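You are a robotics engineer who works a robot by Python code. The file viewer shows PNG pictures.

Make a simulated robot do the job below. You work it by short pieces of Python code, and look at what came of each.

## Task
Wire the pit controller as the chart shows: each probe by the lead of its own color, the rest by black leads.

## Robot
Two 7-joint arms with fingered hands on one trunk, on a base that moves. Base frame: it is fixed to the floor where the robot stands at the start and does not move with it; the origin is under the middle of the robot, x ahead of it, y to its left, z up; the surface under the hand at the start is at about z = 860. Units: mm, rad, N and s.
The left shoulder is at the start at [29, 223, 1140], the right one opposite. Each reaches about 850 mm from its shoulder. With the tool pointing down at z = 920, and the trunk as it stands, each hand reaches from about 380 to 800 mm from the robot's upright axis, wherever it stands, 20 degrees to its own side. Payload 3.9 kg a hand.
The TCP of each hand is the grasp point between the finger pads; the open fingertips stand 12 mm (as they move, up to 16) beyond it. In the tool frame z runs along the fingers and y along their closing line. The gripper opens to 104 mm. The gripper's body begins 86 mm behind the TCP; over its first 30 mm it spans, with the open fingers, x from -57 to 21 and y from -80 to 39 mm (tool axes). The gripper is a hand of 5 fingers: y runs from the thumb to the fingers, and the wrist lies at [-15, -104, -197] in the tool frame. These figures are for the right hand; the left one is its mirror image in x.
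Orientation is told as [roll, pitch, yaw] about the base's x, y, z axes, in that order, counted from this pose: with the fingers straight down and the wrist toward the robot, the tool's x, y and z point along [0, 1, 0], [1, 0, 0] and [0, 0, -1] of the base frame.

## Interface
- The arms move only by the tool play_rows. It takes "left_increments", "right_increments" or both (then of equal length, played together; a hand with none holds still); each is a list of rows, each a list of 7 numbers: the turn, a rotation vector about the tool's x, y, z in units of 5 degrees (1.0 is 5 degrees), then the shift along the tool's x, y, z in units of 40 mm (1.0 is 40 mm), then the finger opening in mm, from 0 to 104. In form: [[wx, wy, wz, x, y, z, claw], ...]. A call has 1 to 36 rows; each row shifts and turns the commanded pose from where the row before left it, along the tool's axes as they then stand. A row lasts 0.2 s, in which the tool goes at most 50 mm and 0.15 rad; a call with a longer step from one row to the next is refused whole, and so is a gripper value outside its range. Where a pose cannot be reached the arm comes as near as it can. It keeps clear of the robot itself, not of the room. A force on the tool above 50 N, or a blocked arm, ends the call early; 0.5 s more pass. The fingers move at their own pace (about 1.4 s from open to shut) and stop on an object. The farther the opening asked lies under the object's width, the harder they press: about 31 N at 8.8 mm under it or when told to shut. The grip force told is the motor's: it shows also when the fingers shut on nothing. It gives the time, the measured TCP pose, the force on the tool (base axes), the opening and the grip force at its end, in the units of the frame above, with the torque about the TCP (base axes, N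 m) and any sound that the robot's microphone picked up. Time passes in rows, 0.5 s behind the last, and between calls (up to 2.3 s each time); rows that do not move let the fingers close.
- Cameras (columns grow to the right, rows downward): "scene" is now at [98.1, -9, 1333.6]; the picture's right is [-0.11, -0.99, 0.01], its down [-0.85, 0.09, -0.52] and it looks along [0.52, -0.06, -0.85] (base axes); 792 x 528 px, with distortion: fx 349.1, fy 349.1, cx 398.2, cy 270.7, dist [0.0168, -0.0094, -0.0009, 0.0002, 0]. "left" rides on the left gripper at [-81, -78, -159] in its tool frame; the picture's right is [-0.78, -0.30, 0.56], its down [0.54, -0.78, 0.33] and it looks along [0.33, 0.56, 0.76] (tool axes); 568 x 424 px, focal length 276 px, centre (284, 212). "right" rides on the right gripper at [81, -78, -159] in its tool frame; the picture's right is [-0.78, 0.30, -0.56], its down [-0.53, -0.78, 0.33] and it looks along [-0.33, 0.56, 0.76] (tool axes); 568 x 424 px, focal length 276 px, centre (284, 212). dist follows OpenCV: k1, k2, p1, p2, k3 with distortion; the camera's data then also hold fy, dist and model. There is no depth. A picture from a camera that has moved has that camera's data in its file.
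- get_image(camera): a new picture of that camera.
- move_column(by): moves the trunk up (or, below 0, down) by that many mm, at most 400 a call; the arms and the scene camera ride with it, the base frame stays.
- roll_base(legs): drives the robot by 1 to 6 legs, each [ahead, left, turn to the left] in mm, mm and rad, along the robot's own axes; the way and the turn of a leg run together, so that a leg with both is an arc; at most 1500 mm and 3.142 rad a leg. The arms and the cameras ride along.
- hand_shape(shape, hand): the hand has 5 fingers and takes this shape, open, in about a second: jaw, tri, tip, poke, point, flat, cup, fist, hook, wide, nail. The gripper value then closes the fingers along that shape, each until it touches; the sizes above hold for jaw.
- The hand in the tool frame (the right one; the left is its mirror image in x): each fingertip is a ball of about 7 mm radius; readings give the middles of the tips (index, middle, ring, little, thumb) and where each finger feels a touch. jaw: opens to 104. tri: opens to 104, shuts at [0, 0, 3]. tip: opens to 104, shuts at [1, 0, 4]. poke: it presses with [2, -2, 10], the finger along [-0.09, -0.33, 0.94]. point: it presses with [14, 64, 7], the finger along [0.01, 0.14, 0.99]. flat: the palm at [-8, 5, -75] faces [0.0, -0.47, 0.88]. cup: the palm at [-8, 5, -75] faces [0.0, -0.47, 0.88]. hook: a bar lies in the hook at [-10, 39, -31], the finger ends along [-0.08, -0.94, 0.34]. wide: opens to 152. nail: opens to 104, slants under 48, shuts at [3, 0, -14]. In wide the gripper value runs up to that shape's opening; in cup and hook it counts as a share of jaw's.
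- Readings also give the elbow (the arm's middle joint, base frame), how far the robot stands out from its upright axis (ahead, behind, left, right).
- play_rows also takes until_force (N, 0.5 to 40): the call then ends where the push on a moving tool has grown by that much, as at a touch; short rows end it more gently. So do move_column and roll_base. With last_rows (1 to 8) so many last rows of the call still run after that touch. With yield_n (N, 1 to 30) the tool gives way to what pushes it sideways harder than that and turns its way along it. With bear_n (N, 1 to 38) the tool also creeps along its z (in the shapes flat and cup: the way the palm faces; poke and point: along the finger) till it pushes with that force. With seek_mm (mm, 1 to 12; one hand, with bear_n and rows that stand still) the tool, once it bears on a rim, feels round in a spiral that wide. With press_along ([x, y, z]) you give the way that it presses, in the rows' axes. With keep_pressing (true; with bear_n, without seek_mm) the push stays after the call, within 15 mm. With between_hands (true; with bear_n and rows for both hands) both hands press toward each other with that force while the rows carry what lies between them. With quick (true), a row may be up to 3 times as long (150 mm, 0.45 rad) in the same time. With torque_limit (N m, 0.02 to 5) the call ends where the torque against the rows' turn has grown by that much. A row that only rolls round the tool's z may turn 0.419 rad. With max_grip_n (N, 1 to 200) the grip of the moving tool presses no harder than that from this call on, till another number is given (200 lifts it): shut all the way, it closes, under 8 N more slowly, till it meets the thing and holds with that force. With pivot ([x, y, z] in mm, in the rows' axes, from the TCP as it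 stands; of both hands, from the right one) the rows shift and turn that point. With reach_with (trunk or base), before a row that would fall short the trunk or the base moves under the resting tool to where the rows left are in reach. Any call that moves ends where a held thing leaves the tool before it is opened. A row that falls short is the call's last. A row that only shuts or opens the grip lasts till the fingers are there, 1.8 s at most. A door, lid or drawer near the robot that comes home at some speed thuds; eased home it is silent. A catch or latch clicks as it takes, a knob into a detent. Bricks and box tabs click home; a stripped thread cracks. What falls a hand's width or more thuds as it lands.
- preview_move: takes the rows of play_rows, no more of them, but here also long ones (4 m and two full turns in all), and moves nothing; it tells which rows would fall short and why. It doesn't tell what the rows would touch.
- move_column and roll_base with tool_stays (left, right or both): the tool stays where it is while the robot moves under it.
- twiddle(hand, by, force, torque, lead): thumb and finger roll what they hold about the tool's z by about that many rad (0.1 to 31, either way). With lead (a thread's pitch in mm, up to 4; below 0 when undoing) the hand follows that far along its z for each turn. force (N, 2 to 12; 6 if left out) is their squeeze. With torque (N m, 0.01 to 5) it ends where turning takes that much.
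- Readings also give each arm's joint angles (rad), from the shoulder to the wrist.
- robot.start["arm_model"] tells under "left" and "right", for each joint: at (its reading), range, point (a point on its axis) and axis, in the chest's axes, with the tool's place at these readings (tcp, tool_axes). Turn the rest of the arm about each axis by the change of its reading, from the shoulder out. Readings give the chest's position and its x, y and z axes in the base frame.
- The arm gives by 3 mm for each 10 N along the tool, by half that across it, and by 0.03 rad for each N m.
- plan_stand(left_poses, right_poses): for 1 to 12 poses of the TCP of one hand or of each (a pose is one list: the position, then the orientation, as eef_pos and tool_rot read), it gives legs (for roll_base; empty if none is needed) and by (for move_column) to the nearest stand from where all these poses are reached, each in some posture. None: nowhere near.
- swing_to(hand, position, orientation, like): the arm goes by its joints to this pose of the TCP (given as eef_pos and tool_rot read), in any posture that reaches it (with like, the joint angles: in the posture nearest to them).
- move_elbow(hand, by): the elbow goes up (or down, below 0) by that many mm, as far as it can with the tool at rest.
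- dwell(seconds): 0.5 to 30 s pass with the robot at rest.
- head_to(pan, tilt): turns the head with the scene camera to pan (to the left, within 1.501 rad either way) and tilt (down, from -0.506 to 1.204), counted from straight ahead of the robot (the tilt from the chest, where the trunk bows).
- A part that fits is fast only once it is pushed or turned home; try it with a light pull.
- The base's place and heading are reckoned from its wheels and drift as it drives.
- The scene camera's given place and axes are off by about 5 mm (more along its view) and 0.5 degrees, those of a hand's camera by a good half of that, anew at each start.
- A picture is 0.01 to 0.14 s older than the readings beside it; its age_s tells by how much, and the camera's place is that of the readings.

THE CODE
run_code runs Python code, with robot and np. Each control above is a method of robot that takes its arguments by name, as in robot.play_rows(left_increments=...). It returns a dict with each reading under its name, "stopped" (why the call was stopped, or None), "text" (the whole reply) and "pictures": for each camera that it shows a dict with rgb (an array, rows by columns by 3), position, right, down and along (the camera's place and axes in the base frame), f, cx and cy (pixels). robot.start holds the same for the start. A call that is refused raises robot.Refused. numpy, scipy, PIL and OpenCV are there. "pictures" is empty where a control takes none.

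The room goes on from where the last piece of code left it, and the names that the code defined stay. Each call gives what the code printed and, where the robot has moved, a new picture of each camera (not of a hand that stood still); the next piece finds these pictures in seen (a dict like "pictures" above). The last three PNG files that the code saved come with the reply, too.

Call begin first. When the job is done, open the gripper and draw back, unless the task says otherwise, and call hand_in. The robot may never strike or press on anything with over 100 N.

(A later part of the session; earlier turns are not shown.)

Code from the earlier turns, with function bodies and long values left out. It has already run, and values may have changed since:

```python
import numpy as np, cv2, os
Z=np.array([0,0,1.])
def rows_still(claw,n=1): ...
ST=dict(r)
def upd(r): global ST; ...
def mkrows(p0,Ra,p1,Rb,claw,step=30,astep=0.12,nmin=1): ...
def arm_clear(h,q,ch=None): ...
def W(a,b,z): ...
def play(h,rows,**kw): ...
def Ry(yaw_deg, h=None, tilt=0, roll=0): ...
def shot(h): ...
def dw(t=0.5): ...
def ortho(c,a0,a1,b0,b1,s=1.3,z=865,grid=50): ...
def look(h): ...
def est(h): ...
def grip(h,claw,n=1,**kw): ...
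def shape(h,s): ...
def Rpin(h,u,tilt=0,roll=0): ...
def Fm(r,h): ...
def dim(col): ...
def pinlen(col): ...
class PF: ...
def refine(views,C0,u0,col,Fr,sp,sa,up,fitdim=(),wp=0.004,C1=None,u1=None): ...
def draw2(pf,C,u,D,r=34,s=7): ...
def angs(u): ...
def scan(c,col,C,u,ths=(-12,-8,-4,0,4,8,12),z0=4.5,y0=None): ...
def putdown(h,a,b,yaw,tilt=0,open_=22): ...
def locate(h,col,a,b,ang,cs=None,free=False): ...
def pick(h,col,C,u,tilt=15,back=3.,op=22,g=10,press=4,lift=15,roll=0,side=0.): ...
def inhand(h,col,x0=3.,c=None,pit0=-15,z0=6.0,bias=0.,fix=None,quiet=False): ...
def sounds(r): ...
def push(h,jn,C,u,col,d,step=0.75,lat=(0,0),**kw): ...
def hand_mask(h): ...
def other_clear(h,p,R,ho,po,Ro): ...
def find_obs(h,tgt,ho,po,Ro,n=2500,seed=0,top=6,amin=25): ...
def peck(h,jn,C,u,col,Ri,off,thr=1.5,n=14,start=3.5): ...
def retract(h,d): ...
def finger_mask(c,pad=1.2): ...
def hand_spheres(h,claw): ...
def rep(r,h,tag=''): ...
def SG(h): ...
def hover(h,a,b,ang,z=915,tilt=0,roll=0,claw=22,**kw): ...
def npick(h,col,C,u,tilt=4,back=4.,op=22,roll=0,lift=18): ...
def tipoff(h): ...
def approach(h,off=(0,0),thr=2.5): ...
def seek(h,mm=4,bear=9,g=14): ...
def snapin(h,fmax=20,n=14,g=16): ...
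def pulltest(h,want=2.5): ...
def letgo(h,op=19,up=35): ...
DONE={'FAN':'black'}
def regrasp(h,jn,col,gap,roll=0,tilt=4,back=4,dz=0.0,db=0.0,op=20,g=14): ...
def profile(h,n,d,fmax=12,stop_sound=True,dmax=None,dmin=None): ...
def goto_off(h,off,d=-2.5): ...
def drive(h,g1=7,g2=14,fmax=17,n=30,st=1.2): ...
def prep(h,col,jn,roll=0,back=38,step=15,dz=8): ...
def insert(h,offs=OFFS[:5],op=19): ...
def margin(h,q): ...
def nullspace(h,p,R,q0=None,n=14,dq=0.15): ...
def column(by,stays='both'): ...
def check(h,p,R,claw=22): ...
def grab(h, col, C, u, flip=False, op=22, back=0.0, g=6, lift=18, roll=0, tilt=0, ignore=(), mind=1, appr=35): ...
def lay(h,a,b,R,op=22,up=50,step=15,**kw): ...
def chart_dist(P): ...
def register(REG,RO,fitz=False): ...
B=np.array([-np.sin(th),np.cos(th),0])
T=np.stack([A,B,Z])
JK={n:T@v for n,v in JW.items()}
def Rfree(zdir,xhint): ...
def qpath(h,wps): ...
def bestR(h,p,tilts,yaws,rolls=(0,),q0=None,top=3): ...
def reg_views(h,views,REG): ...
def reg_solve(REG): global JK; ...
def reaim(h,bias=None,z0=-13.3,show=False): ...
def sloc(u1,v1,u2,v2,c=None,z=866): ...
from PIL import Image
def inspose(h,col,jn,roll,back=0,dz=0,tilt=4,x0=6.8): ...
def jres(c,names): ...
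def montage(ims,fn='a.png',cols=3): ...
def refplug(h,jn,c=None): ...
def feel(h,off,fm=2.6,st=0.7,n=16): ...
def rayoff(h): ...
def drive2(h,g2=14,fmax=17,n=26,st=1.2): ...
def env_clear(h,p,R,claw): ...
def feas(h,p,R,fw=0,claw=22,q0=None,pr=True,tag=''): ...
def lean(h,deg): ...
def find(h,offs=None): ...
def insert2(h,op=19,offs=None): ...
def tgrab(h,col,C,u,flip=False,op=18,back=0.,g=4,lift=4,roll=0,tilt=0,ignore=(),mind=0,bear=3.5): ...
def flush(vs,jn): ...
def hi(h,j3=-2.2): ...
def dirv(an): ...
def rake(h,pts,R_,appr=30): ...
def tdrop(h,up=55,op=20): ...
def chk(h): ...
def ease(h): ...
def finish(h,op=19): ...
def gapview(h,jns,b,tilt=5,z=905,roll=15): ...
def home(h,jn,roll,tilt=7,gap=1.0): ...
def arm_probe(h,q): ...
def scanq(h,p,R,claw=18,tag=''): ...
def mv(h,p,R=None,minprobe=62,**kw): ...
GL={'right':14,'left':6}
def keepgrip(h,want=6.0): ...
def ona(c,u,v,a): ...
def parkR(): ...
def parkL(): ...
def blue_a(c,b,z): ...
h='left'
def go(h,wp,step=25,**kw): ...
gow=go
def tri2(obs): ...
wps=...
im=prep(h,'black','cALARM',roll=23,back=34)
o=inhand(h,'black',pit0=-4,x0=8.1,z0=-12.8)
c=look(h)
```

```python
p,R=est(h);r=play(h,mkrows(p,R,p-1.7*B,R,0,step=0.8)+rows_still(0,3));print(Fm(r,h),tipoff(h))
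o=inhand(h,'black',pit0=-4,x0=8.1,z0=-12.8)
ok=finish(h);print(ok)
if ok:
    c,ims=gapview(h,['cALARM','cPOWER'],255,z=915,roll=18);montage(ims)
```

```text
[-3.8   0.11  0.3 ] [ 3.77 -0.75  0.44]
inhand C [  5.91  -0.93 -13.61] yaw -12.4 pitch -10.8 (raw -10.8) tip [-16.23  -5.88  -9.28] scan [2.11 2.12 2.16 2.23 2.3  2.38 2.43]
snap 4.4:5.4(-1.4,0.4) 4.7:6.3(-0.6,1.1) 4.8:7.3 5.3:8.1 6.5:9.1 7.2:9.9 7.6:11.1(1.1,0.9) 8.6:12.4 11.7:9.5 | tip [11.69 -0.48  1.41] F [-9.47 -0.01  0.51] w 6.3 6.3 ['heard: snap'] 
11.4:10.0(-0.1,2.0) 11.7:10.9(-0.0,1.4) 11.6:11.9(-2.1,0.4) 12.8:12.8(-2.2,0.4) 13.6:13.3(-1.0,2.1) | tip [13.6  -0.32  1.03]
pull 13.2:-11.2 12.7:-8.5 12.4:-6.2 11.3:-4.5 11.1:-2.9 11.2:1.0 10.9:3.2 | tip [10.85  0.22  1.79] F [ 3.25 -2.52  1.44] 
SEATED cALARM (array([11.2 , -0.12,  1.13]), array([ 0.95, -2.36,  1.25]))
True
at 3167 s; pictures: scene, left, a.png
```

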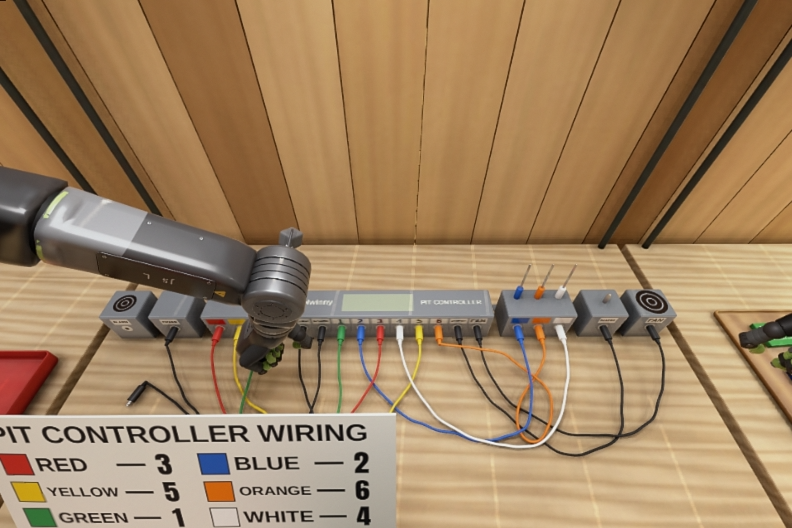

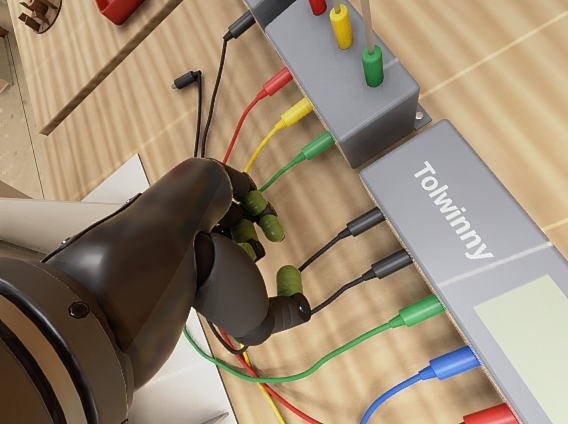

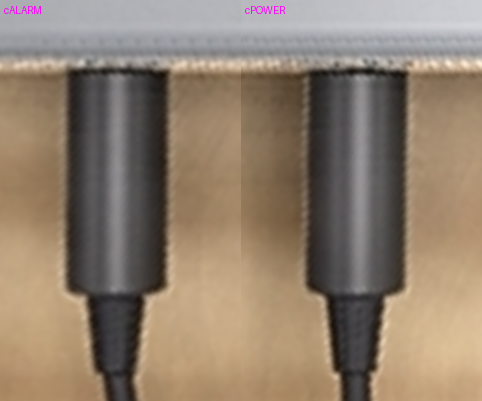

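```python
a_,b_,an=sloc(143,387,129,403)
wps=[(W(440,340,1020),Ry(115,h,4,14)),(W(435,470,1020),Ry(165,h,4,10)),(W(425,545,990),Ry(205,h,4,4))]
qpath(h,wps)
for wp in wps: gow(h,wp,step=30);hi(h,-2.2)
c=look(h)
montage([ortho(c,290,540,420,700,2.6,866,grid=20)])
```

```text
[418.6  559.62 866.  ] 158.97338186327852
[ 440.  340. 1020.] [ 1.95  0.75 -2.14  2.11 -1.49  1.58  0.16] e 0.0 margin 0.39 arm 129 wrist [ 435.  279. 1235.] elbow [ 336.  541. 1350.] {}
[ 435.  470. 1020.] [ 1.98  1.03 -2.23  1.86 -1.29  1.68  0.48] e 0.0 margin 0.33 arm 170 wrist [ 494.  423. 1231.] elbow [ 271.  603. 1330.] {}
[425. 545. 990.] [ 1.9   1.15 -2.27  1.52 -1.07  1.66  0.71] e 0.0 margin 0.29 arm 167 wrist [ 519.  557. 1193.] elbow [ 245.  622. 1304.] {}
[ 441.  341. 1021.] w 19.7 g 0.0 F [0.1, 0.1, 0.1] [[-2.0, 4.6, -14.2], [-5.4, -8.4, -15.2]] [ 1.94  0.77 -2.12  2.12 -1.5   1.59  0.16]
[ 436.  470. 1018.] w 19.7 g 0.1 F [0.1, 0.1, 0.1] [[-2.0, 4.6, -14.2], [-5.4, -8.4, -15.2]] [ 1.97  1.04 -2.21  1.86 -1.29  1.69  0.48]
[425. 546. 993.] w 19.7 g 0.1 F [0.0, -1.2, 0.0] [[-2.0, 4.6, -14.2], [-5.4, -8.4, -15.2]] [ 1.85  1.17 -2.19  1.53 -1.11  1.69  0.74]
at 3173 s; pictures: scene, left, a.png
```

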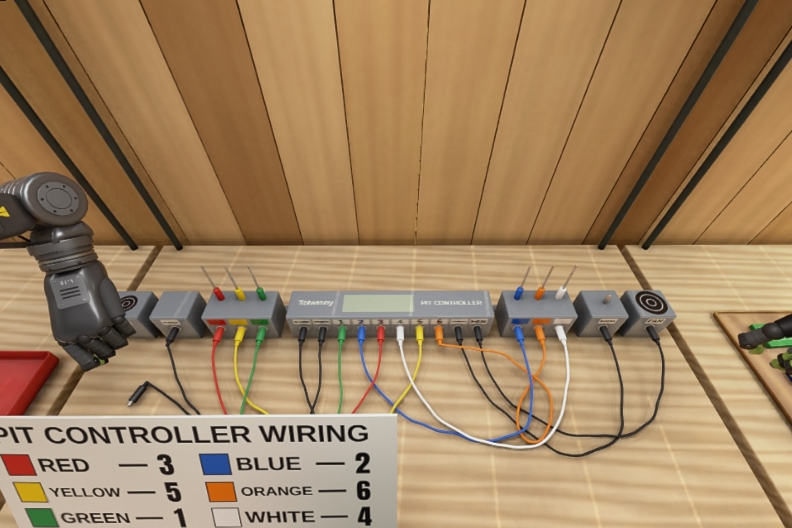

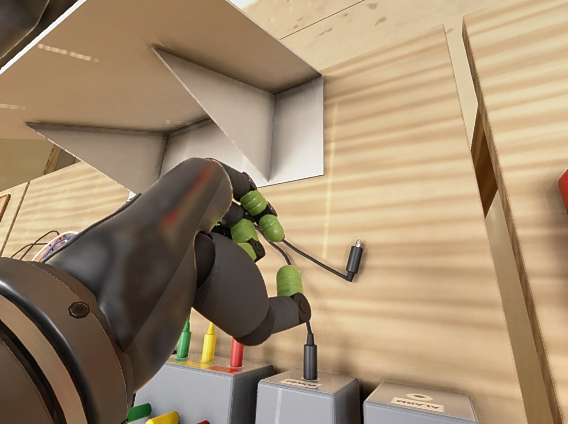

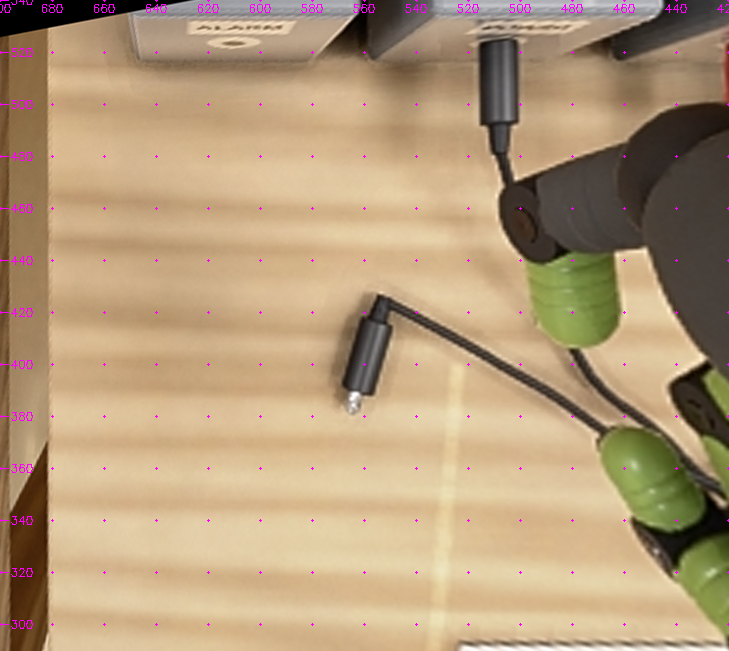

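```python
C,u,im0=locate(h,'black',403,559,167);montage(im0)
shape(h,'tip');grip(h,17,2)
for tl,rl in ((0,0),(0,-5),(5,0),(5,5)):
    Rg=Rpin(h,u,tl,rl);pg=C-Rg@np.array([0.7*SG(h),-0.4,3.5])
    print(tl,rl,{k:round(v) for k,v in env_clear(h,pg,Rg,17).items() if v<60});feas(h,pg,Rg,claw=17)
Rg=Rpin(h,u,3,0);pg=C-Rg@np.array([0.7*SG(h),-0.4,3.5])
qpath(h,[(pg+70*Z,Rg),(pg,Rg),(W(415,585,876),Ry(215,h,3,0)),(W(425,600,876),Ry(165,h,3,0))])
```

```text
plug [403.44 558.96 866.  ] ang 163.6 pitch 0.0 q 0.42
 refined [403.32 559.04 866.  ] ang 163.7 pitch 0.0 q 0.59
0 0 {'table': -2, 'plugs': 27}
 margin 0.27 arm 127 [ 1.58  1.27 -2.3   1.35 -0.69  1.17  0.93] {}
0 -5 {'table': -2, 'boxL': 58, 'plugs': 26}
 margin 0.27 arm 129 [ 1.53  1.23 -2.3   1.25 -0.57  1.25  0.84] {}
5 0 {'table': -2, 'boxL': 53, 'plugs': 24}
 margin 0.27 arm 126 [ 1.56  1.21 -2.3   1.29 -0.69  1.23  0.99] {}
5 5 {'table': -4, 'boxL': 56, 'plugs': 25}
 margin 0.27 arm 123 [ 1.6   1.24 -2.3   1.39 -0.82  1.16  1.1 ] {}
[404.05 558.41 939.46] [ 1.73  1.36 -2.22  1.44 -0.83  1.36  1.14] e 0.0 margin 0.35 arm 146 wrist [ 458.  652. 1136.] elbow [ 187.  648. 1272.] {}
[404.05 558.41 869.46] [ 1.53  1.24 -2.24  1.31 -0.72  1.21  0.98] e 0.0 margin 0.33 arm 126 wrist [ 458.  652. 1066.] elbow [ 220.  636. 1253.] {'table': -2, 'plugs': 25}
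[415. 585. 876.] [ 1.54  1.07 -2.27  1.17 -0.93  1.49  0.52] e 0.0 margin 0.30 arm 126 wrist [ 515.  624. 1072.] elbow [ 272.  609. 1253.] {'table': -2, 'plugs': 25}
[425. 600. 876.] [ 1.63  0.99 -2.37  1.37 -1.37  1.5   0.06] e 0.0 margin 0.20 arm 126 wrist [ 519.  549. 1072.] elbow [ 293.  596. 1268.] {'table': 5, 'plugs': 36}
at 3176 s; pictures: scene, a.png
```

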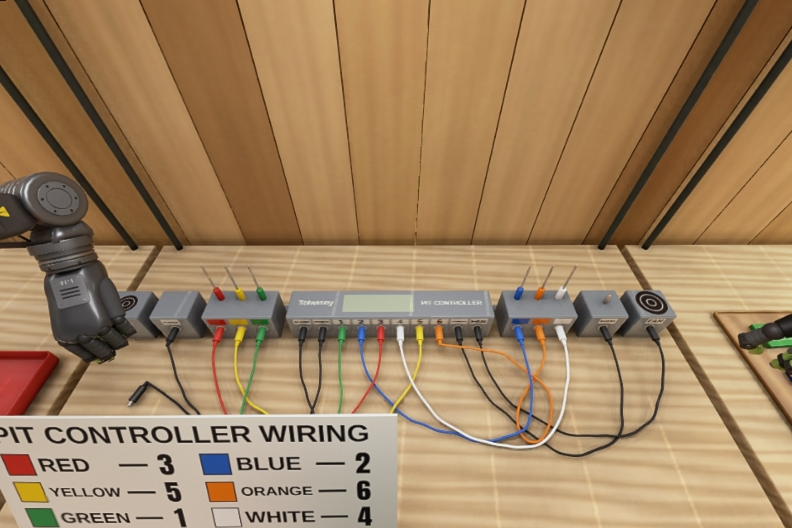

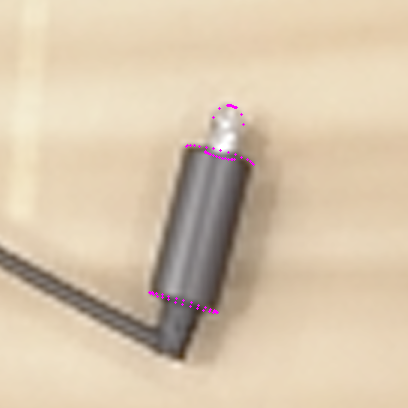

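```python
mv(h,pg+70*Z,Rg,claw=17);hi(h,-2.25)
C,u,im0=locate(h,'black',403,559,164)
r=tgrab(h,'black',C,u,tilt=2,roll=0,op=17,back=-1)
p,R=est(h);t0=T@p
r=mv(h,W(412,585,t0[2]+0.5),Ry(215,h,2,0),step=8,astep=0.08,ignore=('table',),mind=1);rep(r,h,'slide')
r=mv(h,W(422,606,t0[2]+0.5),Ry(160,h,2,0),step=8,astep=0.08,ignore=('table',),mind=1);rep(r,h,'slide')
tdrop(h,up=60,op=20)
```

```text
plug [404.87 558.67 866.  ] ang 164.1 pitch 0.0 q 0.36
 refined [404.47 558.75 866.  ] ang 163.4 pitch 0.0 q 0.62
touch z 871.4 w 18.7 g 0.1 F [-0.23  0.34 -0.2 ] touch [] stopped in row 9 (left hand): the force on the tool changed  
shut z 871.6 w 15.4 g 3.5 F [0.05 0.89 3.24] touch [[-1.0, 8.6, 7.2], [-1.7, -7.8, 4.2]]  
lift z 874.4 w 16.7 g 4.3 F [ 0.26 -0.12 -0.5 ] touch [[-1.7, 5.8, 2.1], [0.4, -5.8, 2.1]]  
slide z 874.0 w 16.7 g 4.2 F [ 0.4   0.36 -0.3 ] touch [[-0.2, 5.6, 2.3], [0.2, -5.4, 3.0]]  
slide z 875.9 w 15.1 g 3.9 F [ 0.27 -1.07  0.8 ] touch [[-0.9, 5.7, 3.2], [0.9, -5.9, 3.8]]
at 3194 s; pictures: scene, left
```

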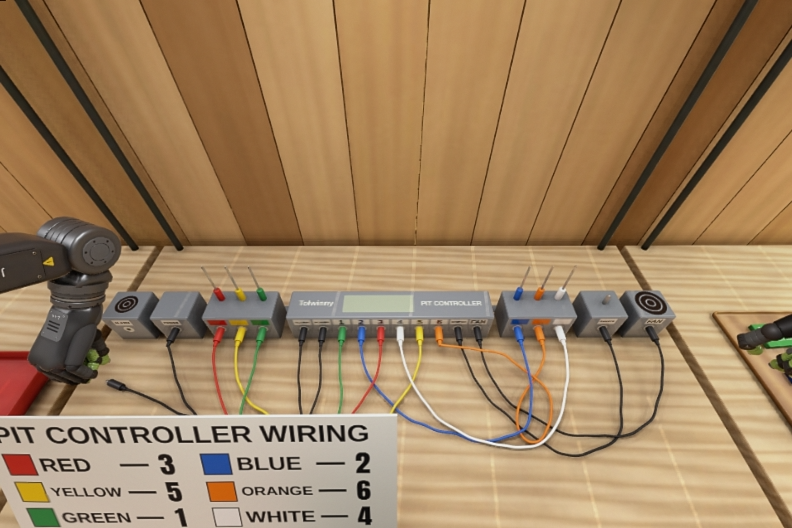

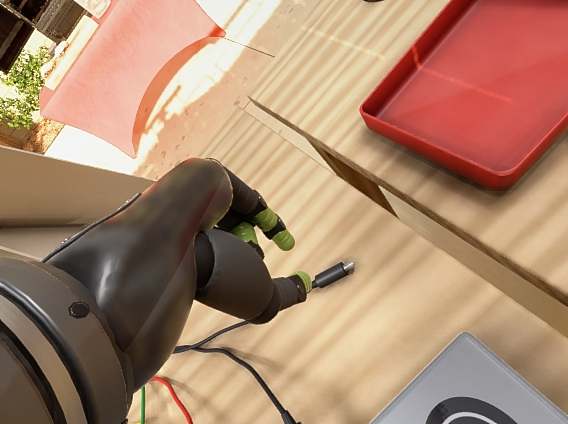

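```python
shape(h,'nail');grip(h,20,2)
hover(h,422,606,71,z=920,tilt=5,roll=2);hi(h,-2.25)
C,u,im0=locate(h,'black',422,606,71)
Rg=Rpin(h,u,7,2);pg=C-4*u-Rg@np.array([2.8*SG(h),-0.7,-14.3])
print({k:round(v) for k,v in env_clear(h,pg,Rg,20).items() if v<60});o=feas(h,pg,Rg,claw=20)
ims=npick(h,'black',C,u,tilt=7,op=20,roll=2);GL['left']=6;keepgrip(h)
wps=[(W(432,608,915),Ry(140,h,7,10)),(W(448,614,922),Ry(115,h,7,18)),(W(456,617,917),Ry(92,h,7,23))]
qpath(h,wps)
montage(im0+ims)
```

```text
plug [421.56 607.48 866.  ] ang 70.4 pitch 0.0 q 0.38
 refined [421.67 607.7  866.  ] ang 70.2 pitch 0.0 q 0.45
{'table': -1, 'boxL': 40, 'prL': 47, 'plugs': 45}
 margin 0.27 arm 110 [ 1.53  1.   -2.3   1.42 -1.53  1.43  0.12] {}
touch z 853.8 w 20.4 g 0.1 F [0.55 0.83 0.6 ] touch [[-2.2, 17.6, -6.6]] stopped in row 7 (left hand): the force on the tool changed  
shut z 853.0 w 8.4 g 5.8 F [-0.27  0.47  1.93] touch [[-4.0, 6.9, -12.1], [-3.1, -7.3, -16.8]]  
lift z 868.0 w 7.6 g 6.2 F [-0.31  0.06  0.08] touch [[-3.2, 5.1, -14.2], [-2.8, -7.3, -14.4]]  
axis z in tool at pick -11.9
inhand C [ -7.23  -1.39 -12.6 ] yaw -2.1 pitch -7.4 (raw -7.4) tip [-30.12  -2.25  -9.63] scan [0.5  0.48 0.45 0.43 0.45 0.5  0.57]
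flat raw pitch -6.7 (true -7.0)
[432. 608. 915.] [ 1.65  1.26 -2.16  1.72 -1.83  1.5  -0.12] e 0.0 margin 0.40 arm 107 wrist [ 458.  533. 1124.] elbow [ 217.  638. 1273.] {'table': 15}
[448. 614. 922.] [ 1.7   1.41 -2.16  1.79 -1.98  1.31 -0.59] e 0.0 margin 0.40 arm 102 wrist [ 427.  562. 1138.] elbow [ 171.  652. 1273.] {}
[456. 617. 917.] [ 1.7   1.47 -2.16  1.74 -1.95  1.1  -1.09] e 0.0 margin 0.40 arm 103 wrist [ 415.  596. 1136.] elbow [ 150.  656. 1271.] {}
at 3207 s; pictures: scene, left, a.png
```

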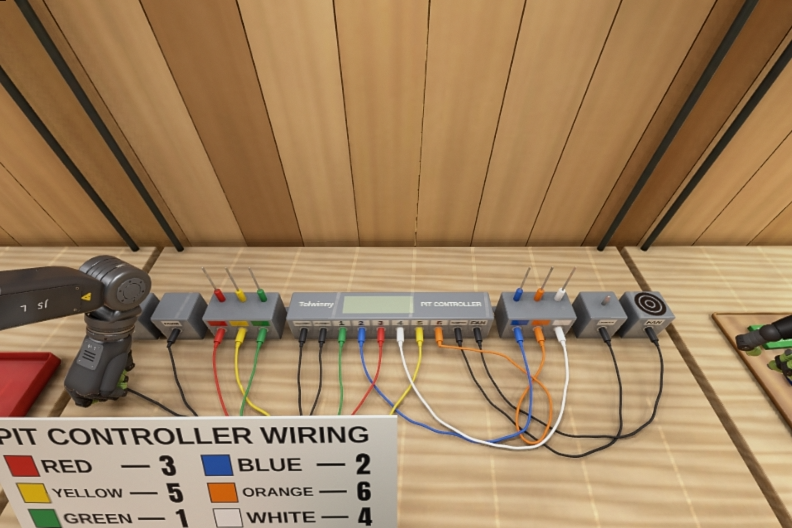

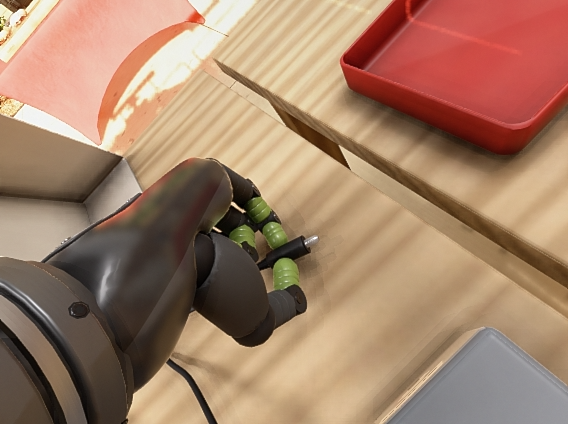

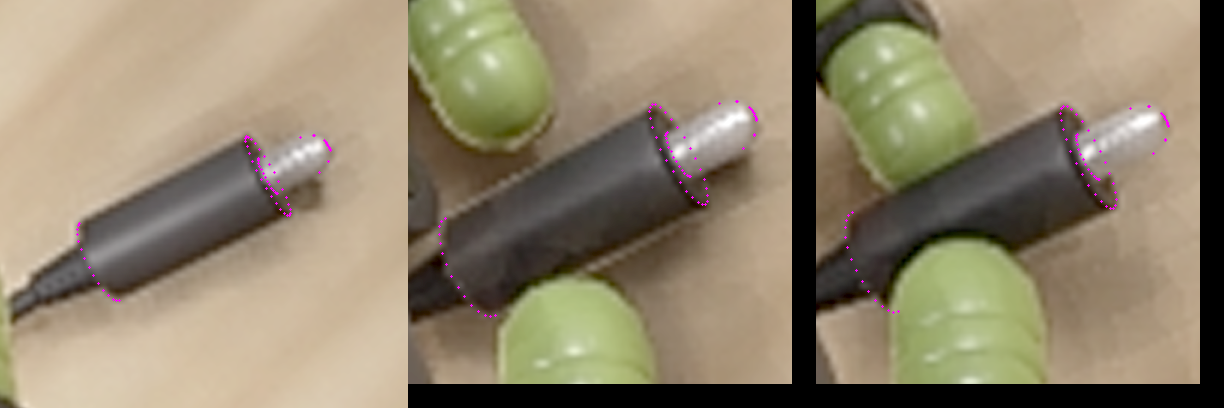

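```python
for wp in wps:
    gow(h,wp,step=14);hi(h,-2.25);print(' arm',arm_clear(h,ST['left_joint angles']))
im=prep(h,'black','ALARM',roll=23,back=28);lean(h,2);chk(h)
montage([im])
```

```text
[433. 607. 916.] w 7.6 g 6.0 F [0.3, 0.0, 0.6] [[-3.8, 4.2, -13.9], [-2.9, -6.8, -15.2]] [ 1.64  1.26 -2.15  1.73 -1.84  1.51 -0.13]
 arm 111.90123800856487
[447. 615. 921.] w 7.6 g 5.9 F [-0.2, 0.7, -0.2] [[-3.0, 4.7, -13.3], [-3.3, -7.2, -14.9]] [ 1.76  1.41 -2.22  1.8  -1.97  1.3  -0.58]
 arm 103.16349012824271
[455. 619. 918.] w 7.6 g 6.4 F [1.7, -0.2, 0.3] [[-2.6, 4.6, -14.1], [-3.8, -7.2, -14.9]] [ 1.74  1.48 -2.2   1.74 -1.94  1.09 -1.1 ]
 arm 113.19460353949916
inhand C [ -8.12  -1.97 -13.19] yaw -2.4 pitch -1.9 tip [-31.19  -2.93 -12.42] tries 2
{'table': 24, 'boxL': 20} q [ 1.64  1.29 -2.21  1.57 -1.83  1.06 -1.09] err 0.0 margin 0.36 arm 118
{'table': 24, 'boxL': 8} q [ 1.63  1.25 -2.2   1.52 -1.8   1.05 -1.1 ] err 0.0 margin 0.37 arm 122
at 3215 s; pictures: scene, left, a.png
```

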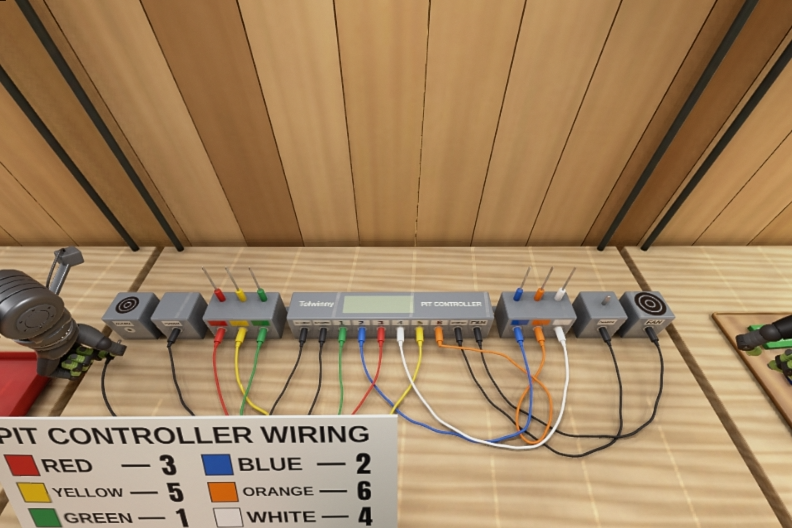

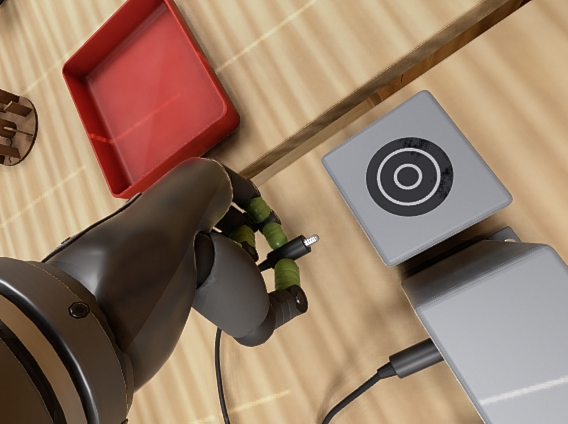

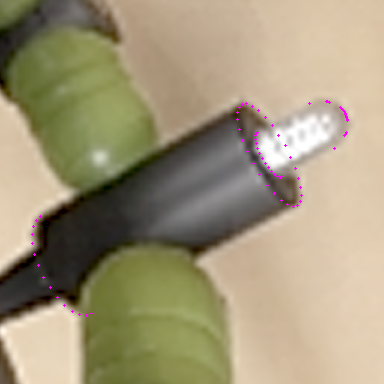

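```python
grip(h,0,2,max_grip_n=8)
goto_off(h,np.array([0,1.2]),-12)
im=reaim(h,z0=-13.0);lean(h,2)
goto_off(h,np.array([-0.4,1.2]),-5)
L=feel(h,np.array([-0.4,1.2]),fm=4.6,n=20)
print(ST['left_touch'],ST['left_gripper_width'],arm_clear(h,ST['left_joint angles']))
o=inhand(h,'black',pit0=-3,x0=8.1,z0=-13.0)
c=look(h)
montage([im,np.asarray(Image.fromarray(c['rgb']).crop((240,190,380,330)).resize((700,700),Image.LANCZOS))])
```

```text
inhand C [ -8.07  -1.55 -12.78] yaw -1.3 pitch -2.3 tip [-31.15  -2.05 -11.87] tries 2
feel [-0.4  1.2] at [-1.   2.3] -0.7:-0.1 0.7:0.5 0.5:-0.1 0.5:0.6 1.0:1.2 1.8:1.6 2.0:2.0 3.5:3.2 3.5:3.6
[[-3.1, 4.3, -13.9], None, None, None, [-3.2, -6.9, -15.0]] 7.1 118.38176943746548
inhand C [ -7.73  -1.51 -13.26] yaw -2.0 pitch 0.2 (raw 0.2) tip [-30.81  -2.33 -13.36] scan [0.81 0.75 0.68 0.65 0.71 0.82 0.9 ]
at 3233 s; pictures: scene, left, a.png
```

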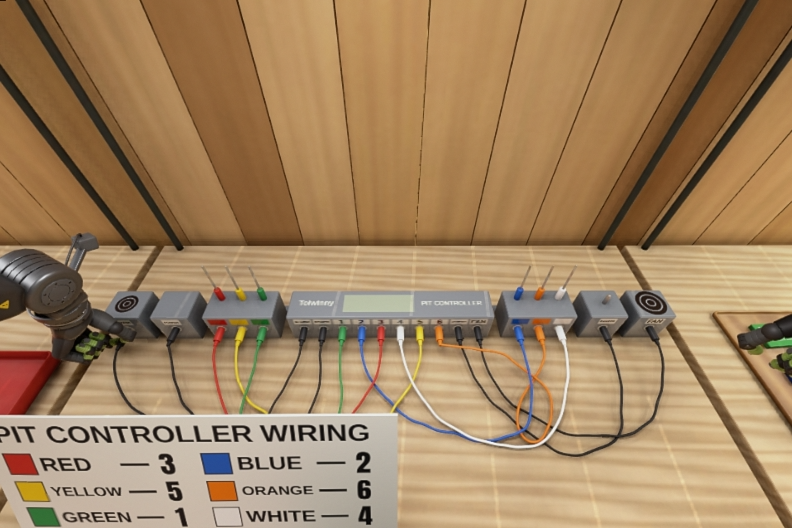

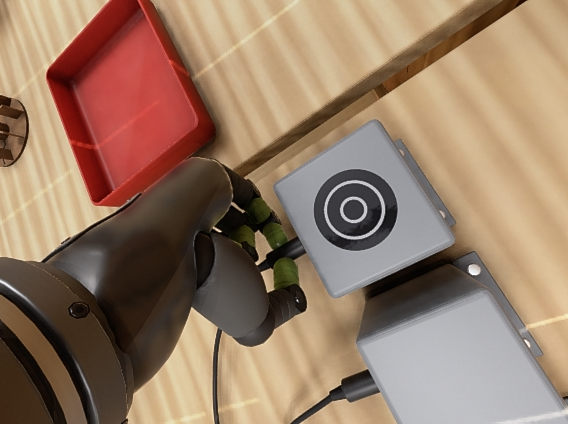

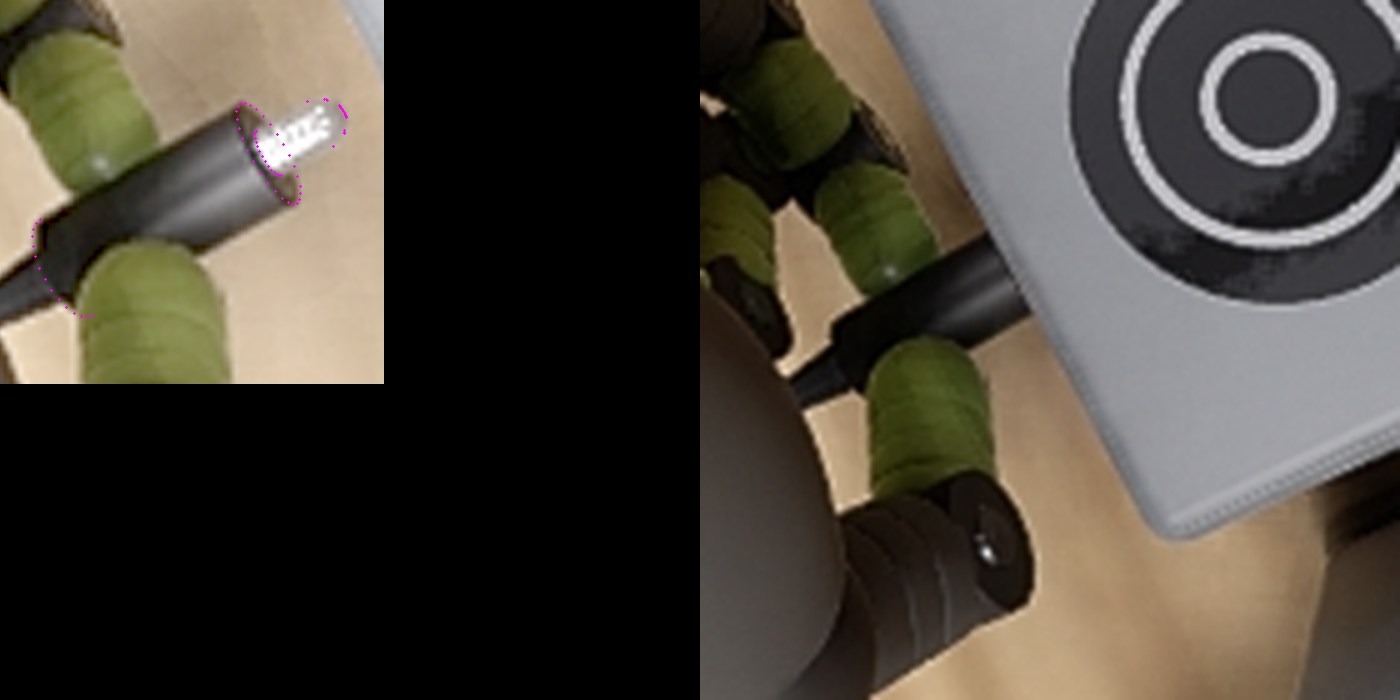

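```python
ok=finish(h);print(ok, arm_clear(h,ST['left_joint angles']))
if ok:
    hi(h,-2.3)
    c,ims=gapview(h,['ALARM','POWER'],575,z=915,roll=20);montage(ims)
```

```text
snap 4.0:4.7 4.2:4.6 4.7:5.5 6.4:7.2 6.9:8.7 7.1:9.1 7.9:11.2 8.4:11.6 11.4:9.1 | tip [11.43  0.45  1.52] F [-9.1  -0.38  0.73] w 6.3 6.0 ['heard: snap'] 
11.4:9.3(-1.0,0.4) 11.7:10.9(-1.6,0.4) 12.4:12.8(-0.7,0.6) 12.3:13.9(-1.5,1.8) | tip [12.34  0.82  1.26]
pull 12.1:-12.6 11.4:-8.6 10.8:-6.9 10.5:-5.3 10.1:-1.8 9.5:1.1 9.0:3.8 | tip [ 8.98 -0.82  0.75] F [ 3.79 -0.05  1.71] 
SEATED ALARM (array([ 9.51, -0.78,  1.07]), array([1.15, 0.48, 1.32]))
True 126.78162104385069
at 3262 s; pictures: scene, left, a.png
```

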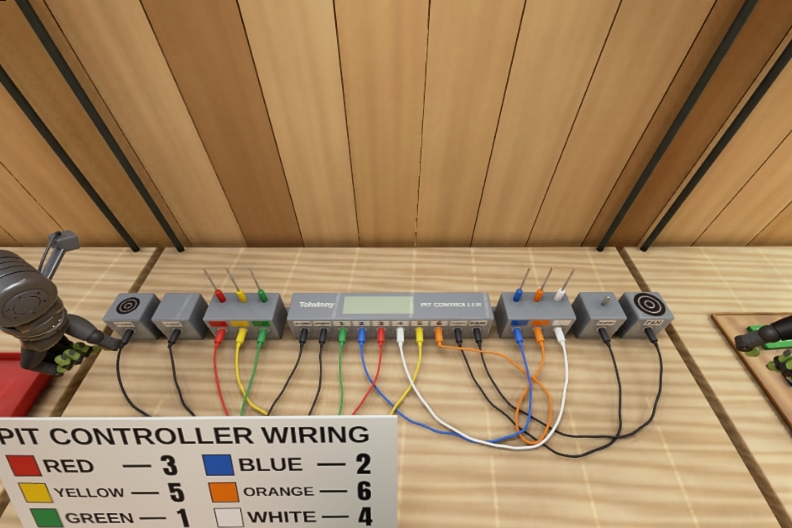

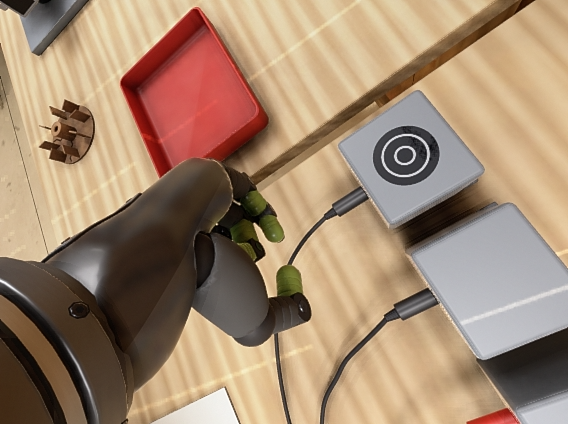

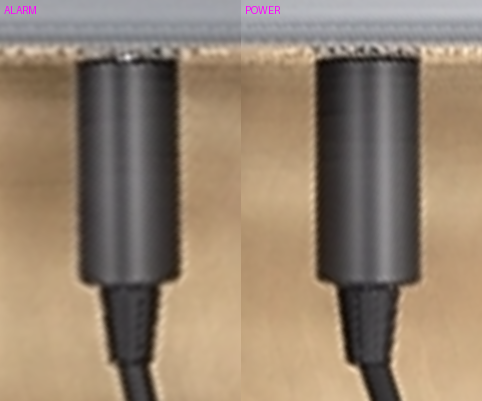

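```python
print(len(DONE),DONE)
wps=[(W(455,600,1030),Ry(125,h,5,16)),(W(460,480,1120),Ry(170,h,0,30)),(W(470,300,1130),Ry(185,h,0,15))]
qpath(h,wps)
for wp in wps: gow(h,wp,step=30);hi(h,-2.0)
dw(0.5);c=look(h)
montage([ortho(c,230,600,60,680,2.2,866,grid=0)])
```

```text
20 {'FAN': 'black', 'DAMPER': 'black', 'cDAMPER': 'black', 'cFAN': 'black', 'orange': 'orange', 'c6': 'orange', 'white': 'white', 'blue': 'blue', 'c5': 'yellow', 'yellow': 'yellow', 'c4': 'white', 'c3': 'red', 'red': 'red', 'c2': 'blue', 'c1': 'green', 'green': 'green', 'cPOWER': 'black', 'POWER': 'black', 'cALARM': 'black', 'ALARM': 'black'}
[ 455.  600. 1030.] [ 1.83  1.4  -1.96  1.83 -1.82  1.71 -0.5 ] e 0.0 margin 0.30 arm 114 wrist [ 454.  543. 1246.] elbow [ 174.  652. 1288.] {}
[ 460.  480. 1120.] [ 1.95  1.29 -1.8   1.96 -1.36  1.77  0.52] e 0.0 margin 0.21 arm 169 wrist [ 449.  467. 1343.] elbow [ 204.  642. 1313.] {}
[ 470.  300. 1130.] [ 1.89  0.73 -1.78  1.76 -0.99  1.71  1.11] e 0.0 margin 0.24 arm 199 wrist [ 521.  289. 1348.] elbow [ 344.  535. 1354.] {}
[ 455.  601. 1030.] w 19.7 g 0.0 F [-0.7, 0.4, 1.0] [[-3.0, 4.0, -14.2], [-3.5, -7.7, -14.6]] [ 1.79  1.41 -1.91  1.83 -1.83  1.72 -0.51]
[ 460.  479. 1120.] w 19.7 g 0.0 F [-0.2, 0.2, -0.6] [[-3.0, 4.0, -14.2], [-3.5, -7.7, -14.6]] [ 1.91  1.29 -1.75  1.97 -1.37  1.78  0.52]
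[ 471.  298. 1130.] w 19.7 g 0.0 F [0.2, -0.9, -0.4] [[-3.0, 4.0, -14.2], [-3.5, -7.7, -14.6]] [ 2.05  0.69 -2.    1.76 -0.9   1.61  1.03]
at 3270 s; pictures: scene, left, a.png
```

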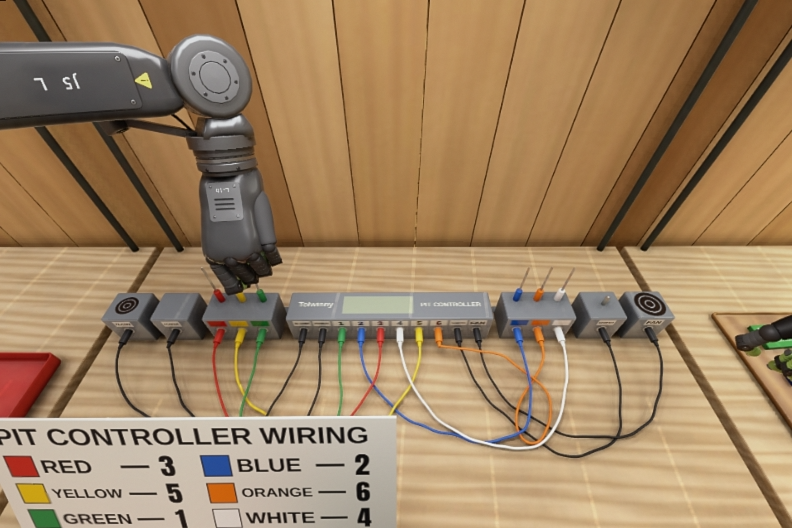

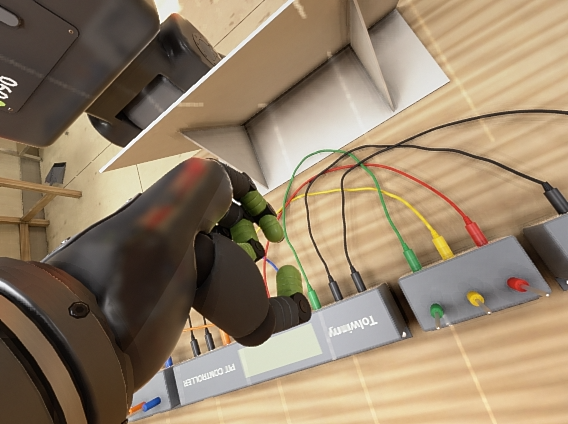

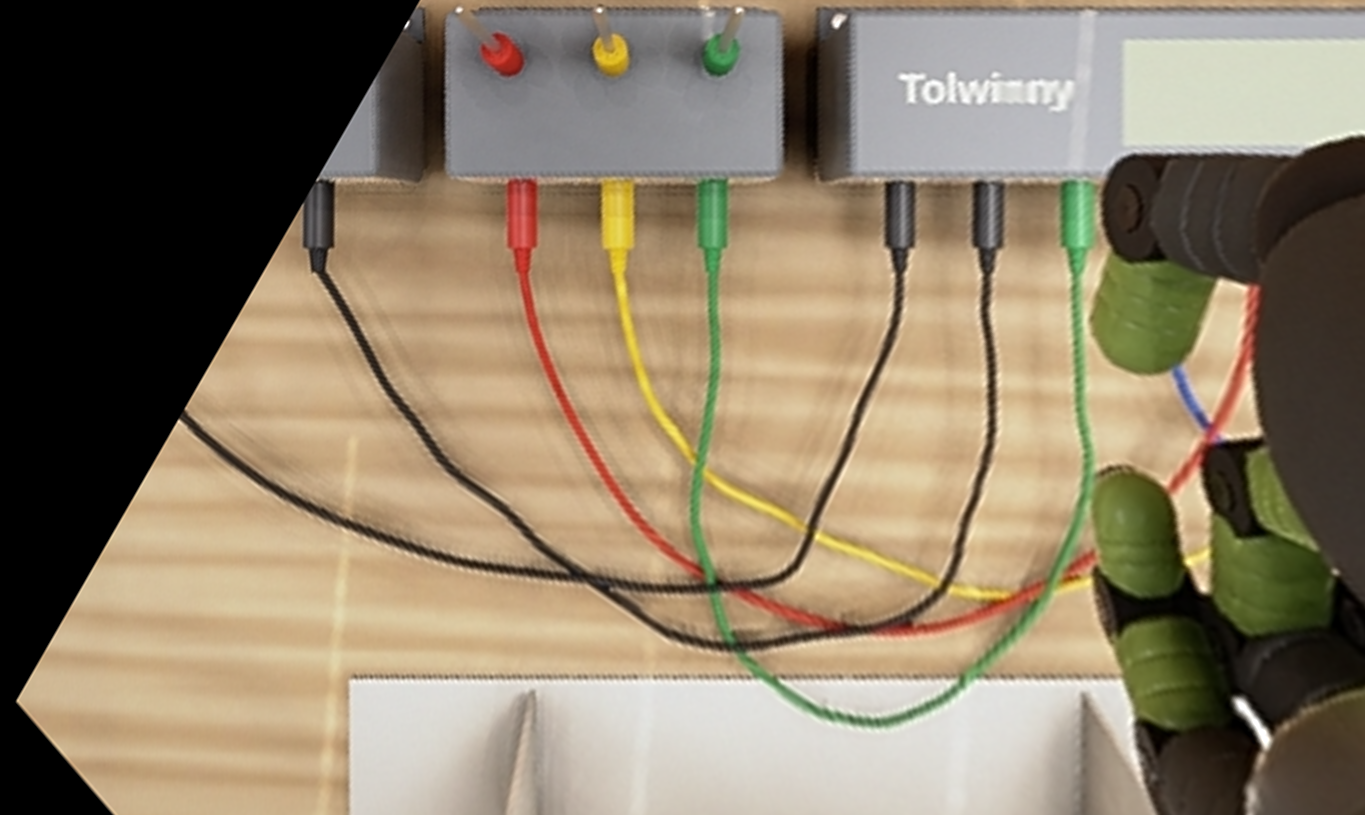

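```python
h='left'
mv(h,W(450,470,1100),Ry(165,h,0,25));mv(h,W(440,600,1090),Ry(155,h,0,28));hi(h,-2.0)
print(arm_clear(h,ST['left_joint angles']))
print({k:JK[k].round() for k in ['cFAN','cDAMPER','c6','c5','c4','blue','orange','white','DAMPER','FAN']})
h='right';p,R=est(h);print(T@p,ST['right_shape'])
def gpose(h,jn,b,tilt=5,z=905,roll=15):
    R_=Ry(90*(1 if h=='left' else -1),h,tilt,roll);cam=R_@np.array([81*SG(h),-78,-159.]);return W(JK[jn][0]-4,b,z+165)-cam,R_
w1=gpose(h,'DAMPER',-310,z=925,roll=20);w2=gpose(h,'orange',-150,z=935,roll=20);w3=gpose(h,'cFAN',-10,z=925,roll=15)
qpath(h,[(w1[0]+45*Z,w1[1]),w1,(w1[0]+45*Z,w1[1]),(w2[0]+45*Z,w2[1]),w2,(w3[0]+45*Z,w3[1]),w3])
```

```text
196.25973587412125
{'cFAN': array([517., -53., 900.]), 'cDAMPER': array([517., -16., 900.]), 'c6': array([517.,  21., 900.]), 'c5': array([517.,  58., 900.]), 'c4': array([517.,  95., 900.]), 'blue': array([ 517., -131.,  900.]), 'orange': array([ 517., -171.,  900.]), 'white': array([ 517., -211.,  900.]), 'DAMPER': array([ 517., -296.,  900.]), 'FAN': array([ 517., -386.,  900.])}
[ 377.26 -398.5  1030.05] nail
[ 447.59 -328.91  952.52] [ 1.29  1.41 -1.61  1.96 -2.03  1.4  -0.93] e 0.0 margin 0.38 arm 325 wrist [ 413. -298. 1171.] elbow [ 156. -435. 1255.] {}
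[ 447.59 -328.91  907.52] [ 1.22  1.36 -1.66  1.9  -2.1   1.29 -0.89] e 0.0 margin 0.57 arm 325 wrist [ 413. -298. 1126.] elbow [ 168. -432. 1244.] {'plugs': 23}
[ 447.59 -328.91  952.52] [ 1.29  1.41 -1.61  1.96 -2.03  1.4  -0.93] e 0.0 margin 0.56 arm 325 wrist [ 413. -298. 1171.] elbow [ 156. -435. 1255.] {'plugs': 23}
[ 447.62 -168.91  962.52] [ 1.31  1.06 -1.6   2.14 -2.03  1.65 -0.46] e 0.0 margin 0.35 arm 284 wrist [ 413. -138. 1181.] elbow [ 257. -393. 1230.] {}
[ 447.62 -168.91  917.52] [ 1.23  1.04 -1.65  2.09 -2.13  1.57 -0.45] e 0.0 margin 0.37 arm 278 wrist [ 413. -138. 1136.] elbow [ 260. -388. 1212.] {'plugs': 25}
[447.45 -44.19 954.83] [ 1.29  0.62 -1.61  2.06 -2.    1.87 -0.13] e 0.0 margin 0.13 arm 174 wrist [ 413.    6. 1170.] elbow [ 356. -291. 1197.] {'plugs': 25}
[447.45 -44.19 909.83] [ 1.22  0.6  -1.67  1.99 -2.1   1.79 -0.14] e 0.0 margin 0.15 arm 168 wrist [ 413.    6. 1125.] elbow [ 352. -287. 1176.] {'plugs': 26}
at 3274 s; pictures: scene, left
```

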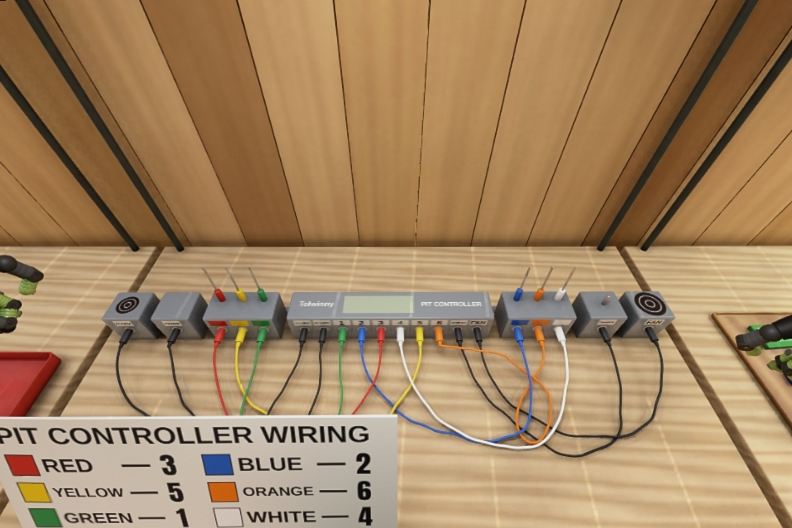

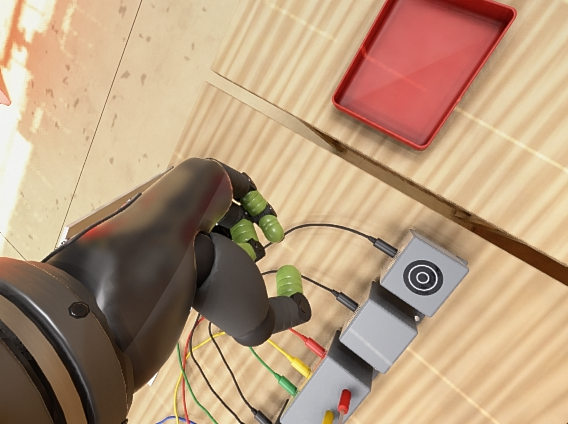

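```python
h='right'
c1_,i1=gapview(h,['DAMPER','FAN'],-335,z=932,roll=20)
c2_,i2=gapview(h,['blue','orange','white'],-160,z=940,roll=20)
c3_,i3=gapview(h,['c4','c5','c6','cDAMPER','cFAN'],15,z=935,roll=18)
montage(i1+i2+i3,cols=5)
```

```text
at 3288 s; pictures: scene, right, a.png
```

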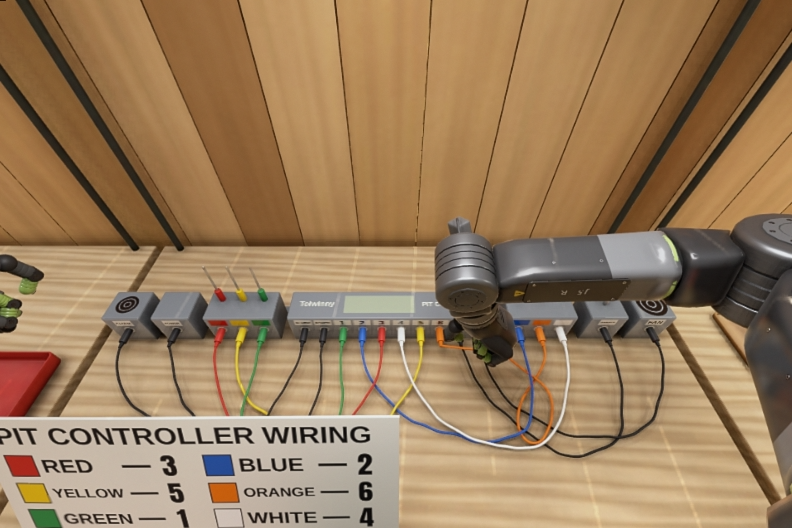

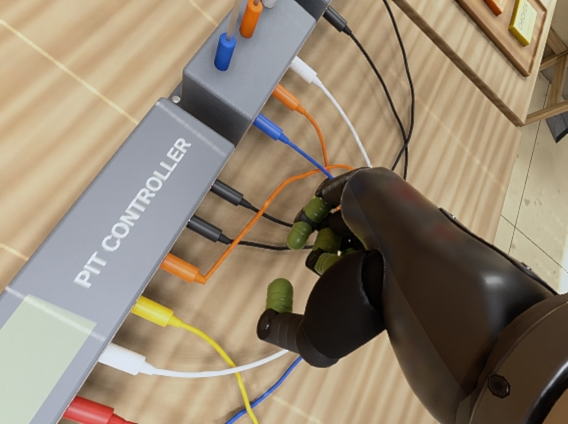

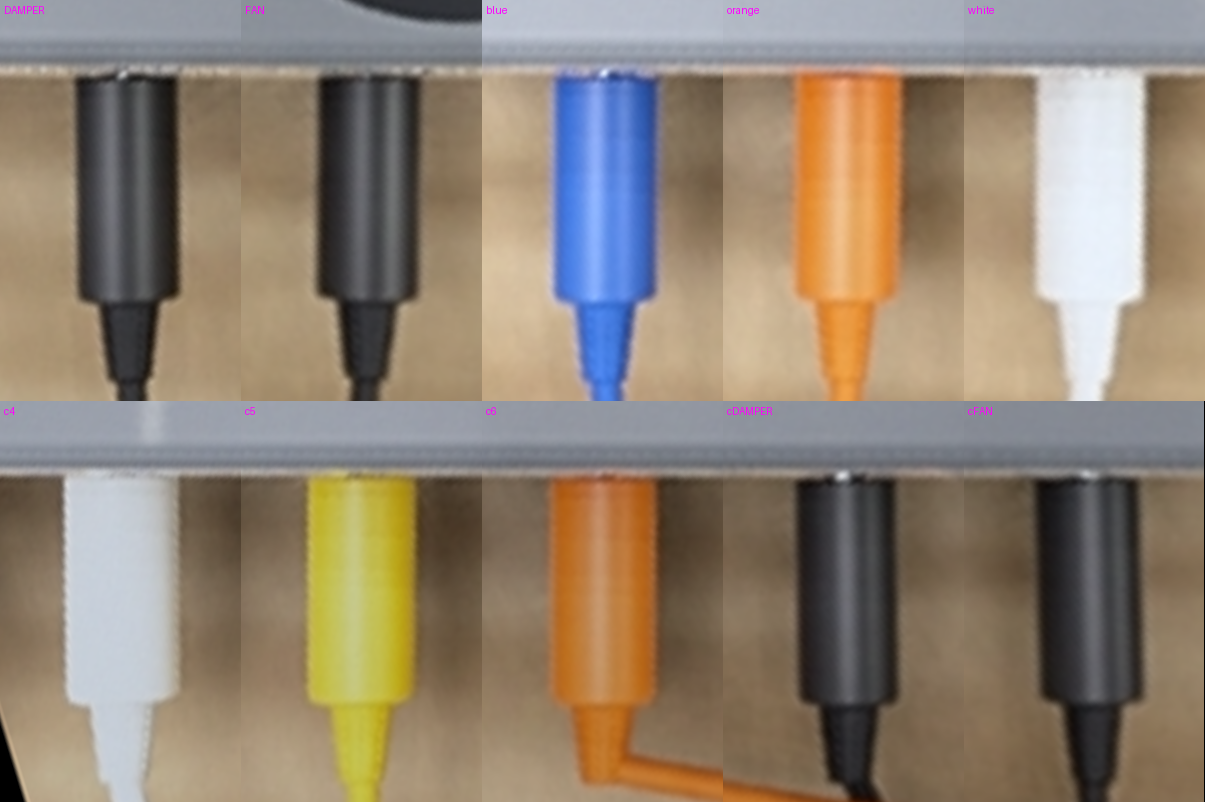

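```python
h='right'
mv(h,W(420,-120,1030),Ry(-115,h,3,18));mv(h,W(376,-400,1060),Ry(-115,h,0,20));mv(h,W(330,-480,1100),Ry(-115,h,0,25))
dw(0.5)
s=shot('scene')
a=np.asarray(Image.fromarray(s['rgb']).crop((280,255,690,475)).resize((1640,880),Image.LANCZOS));Image.fromarray(a).save('a.png')
upd(robot.head_to(pan=0.5,tilt=1.15))
s2=shot('scene');Image.fromarray(s2['rgb']).resize((1188,792),Image.LANCZOS).save('b.png')
```

```text
at 3296 s; pictures: scene, right, a.png, b.png
```

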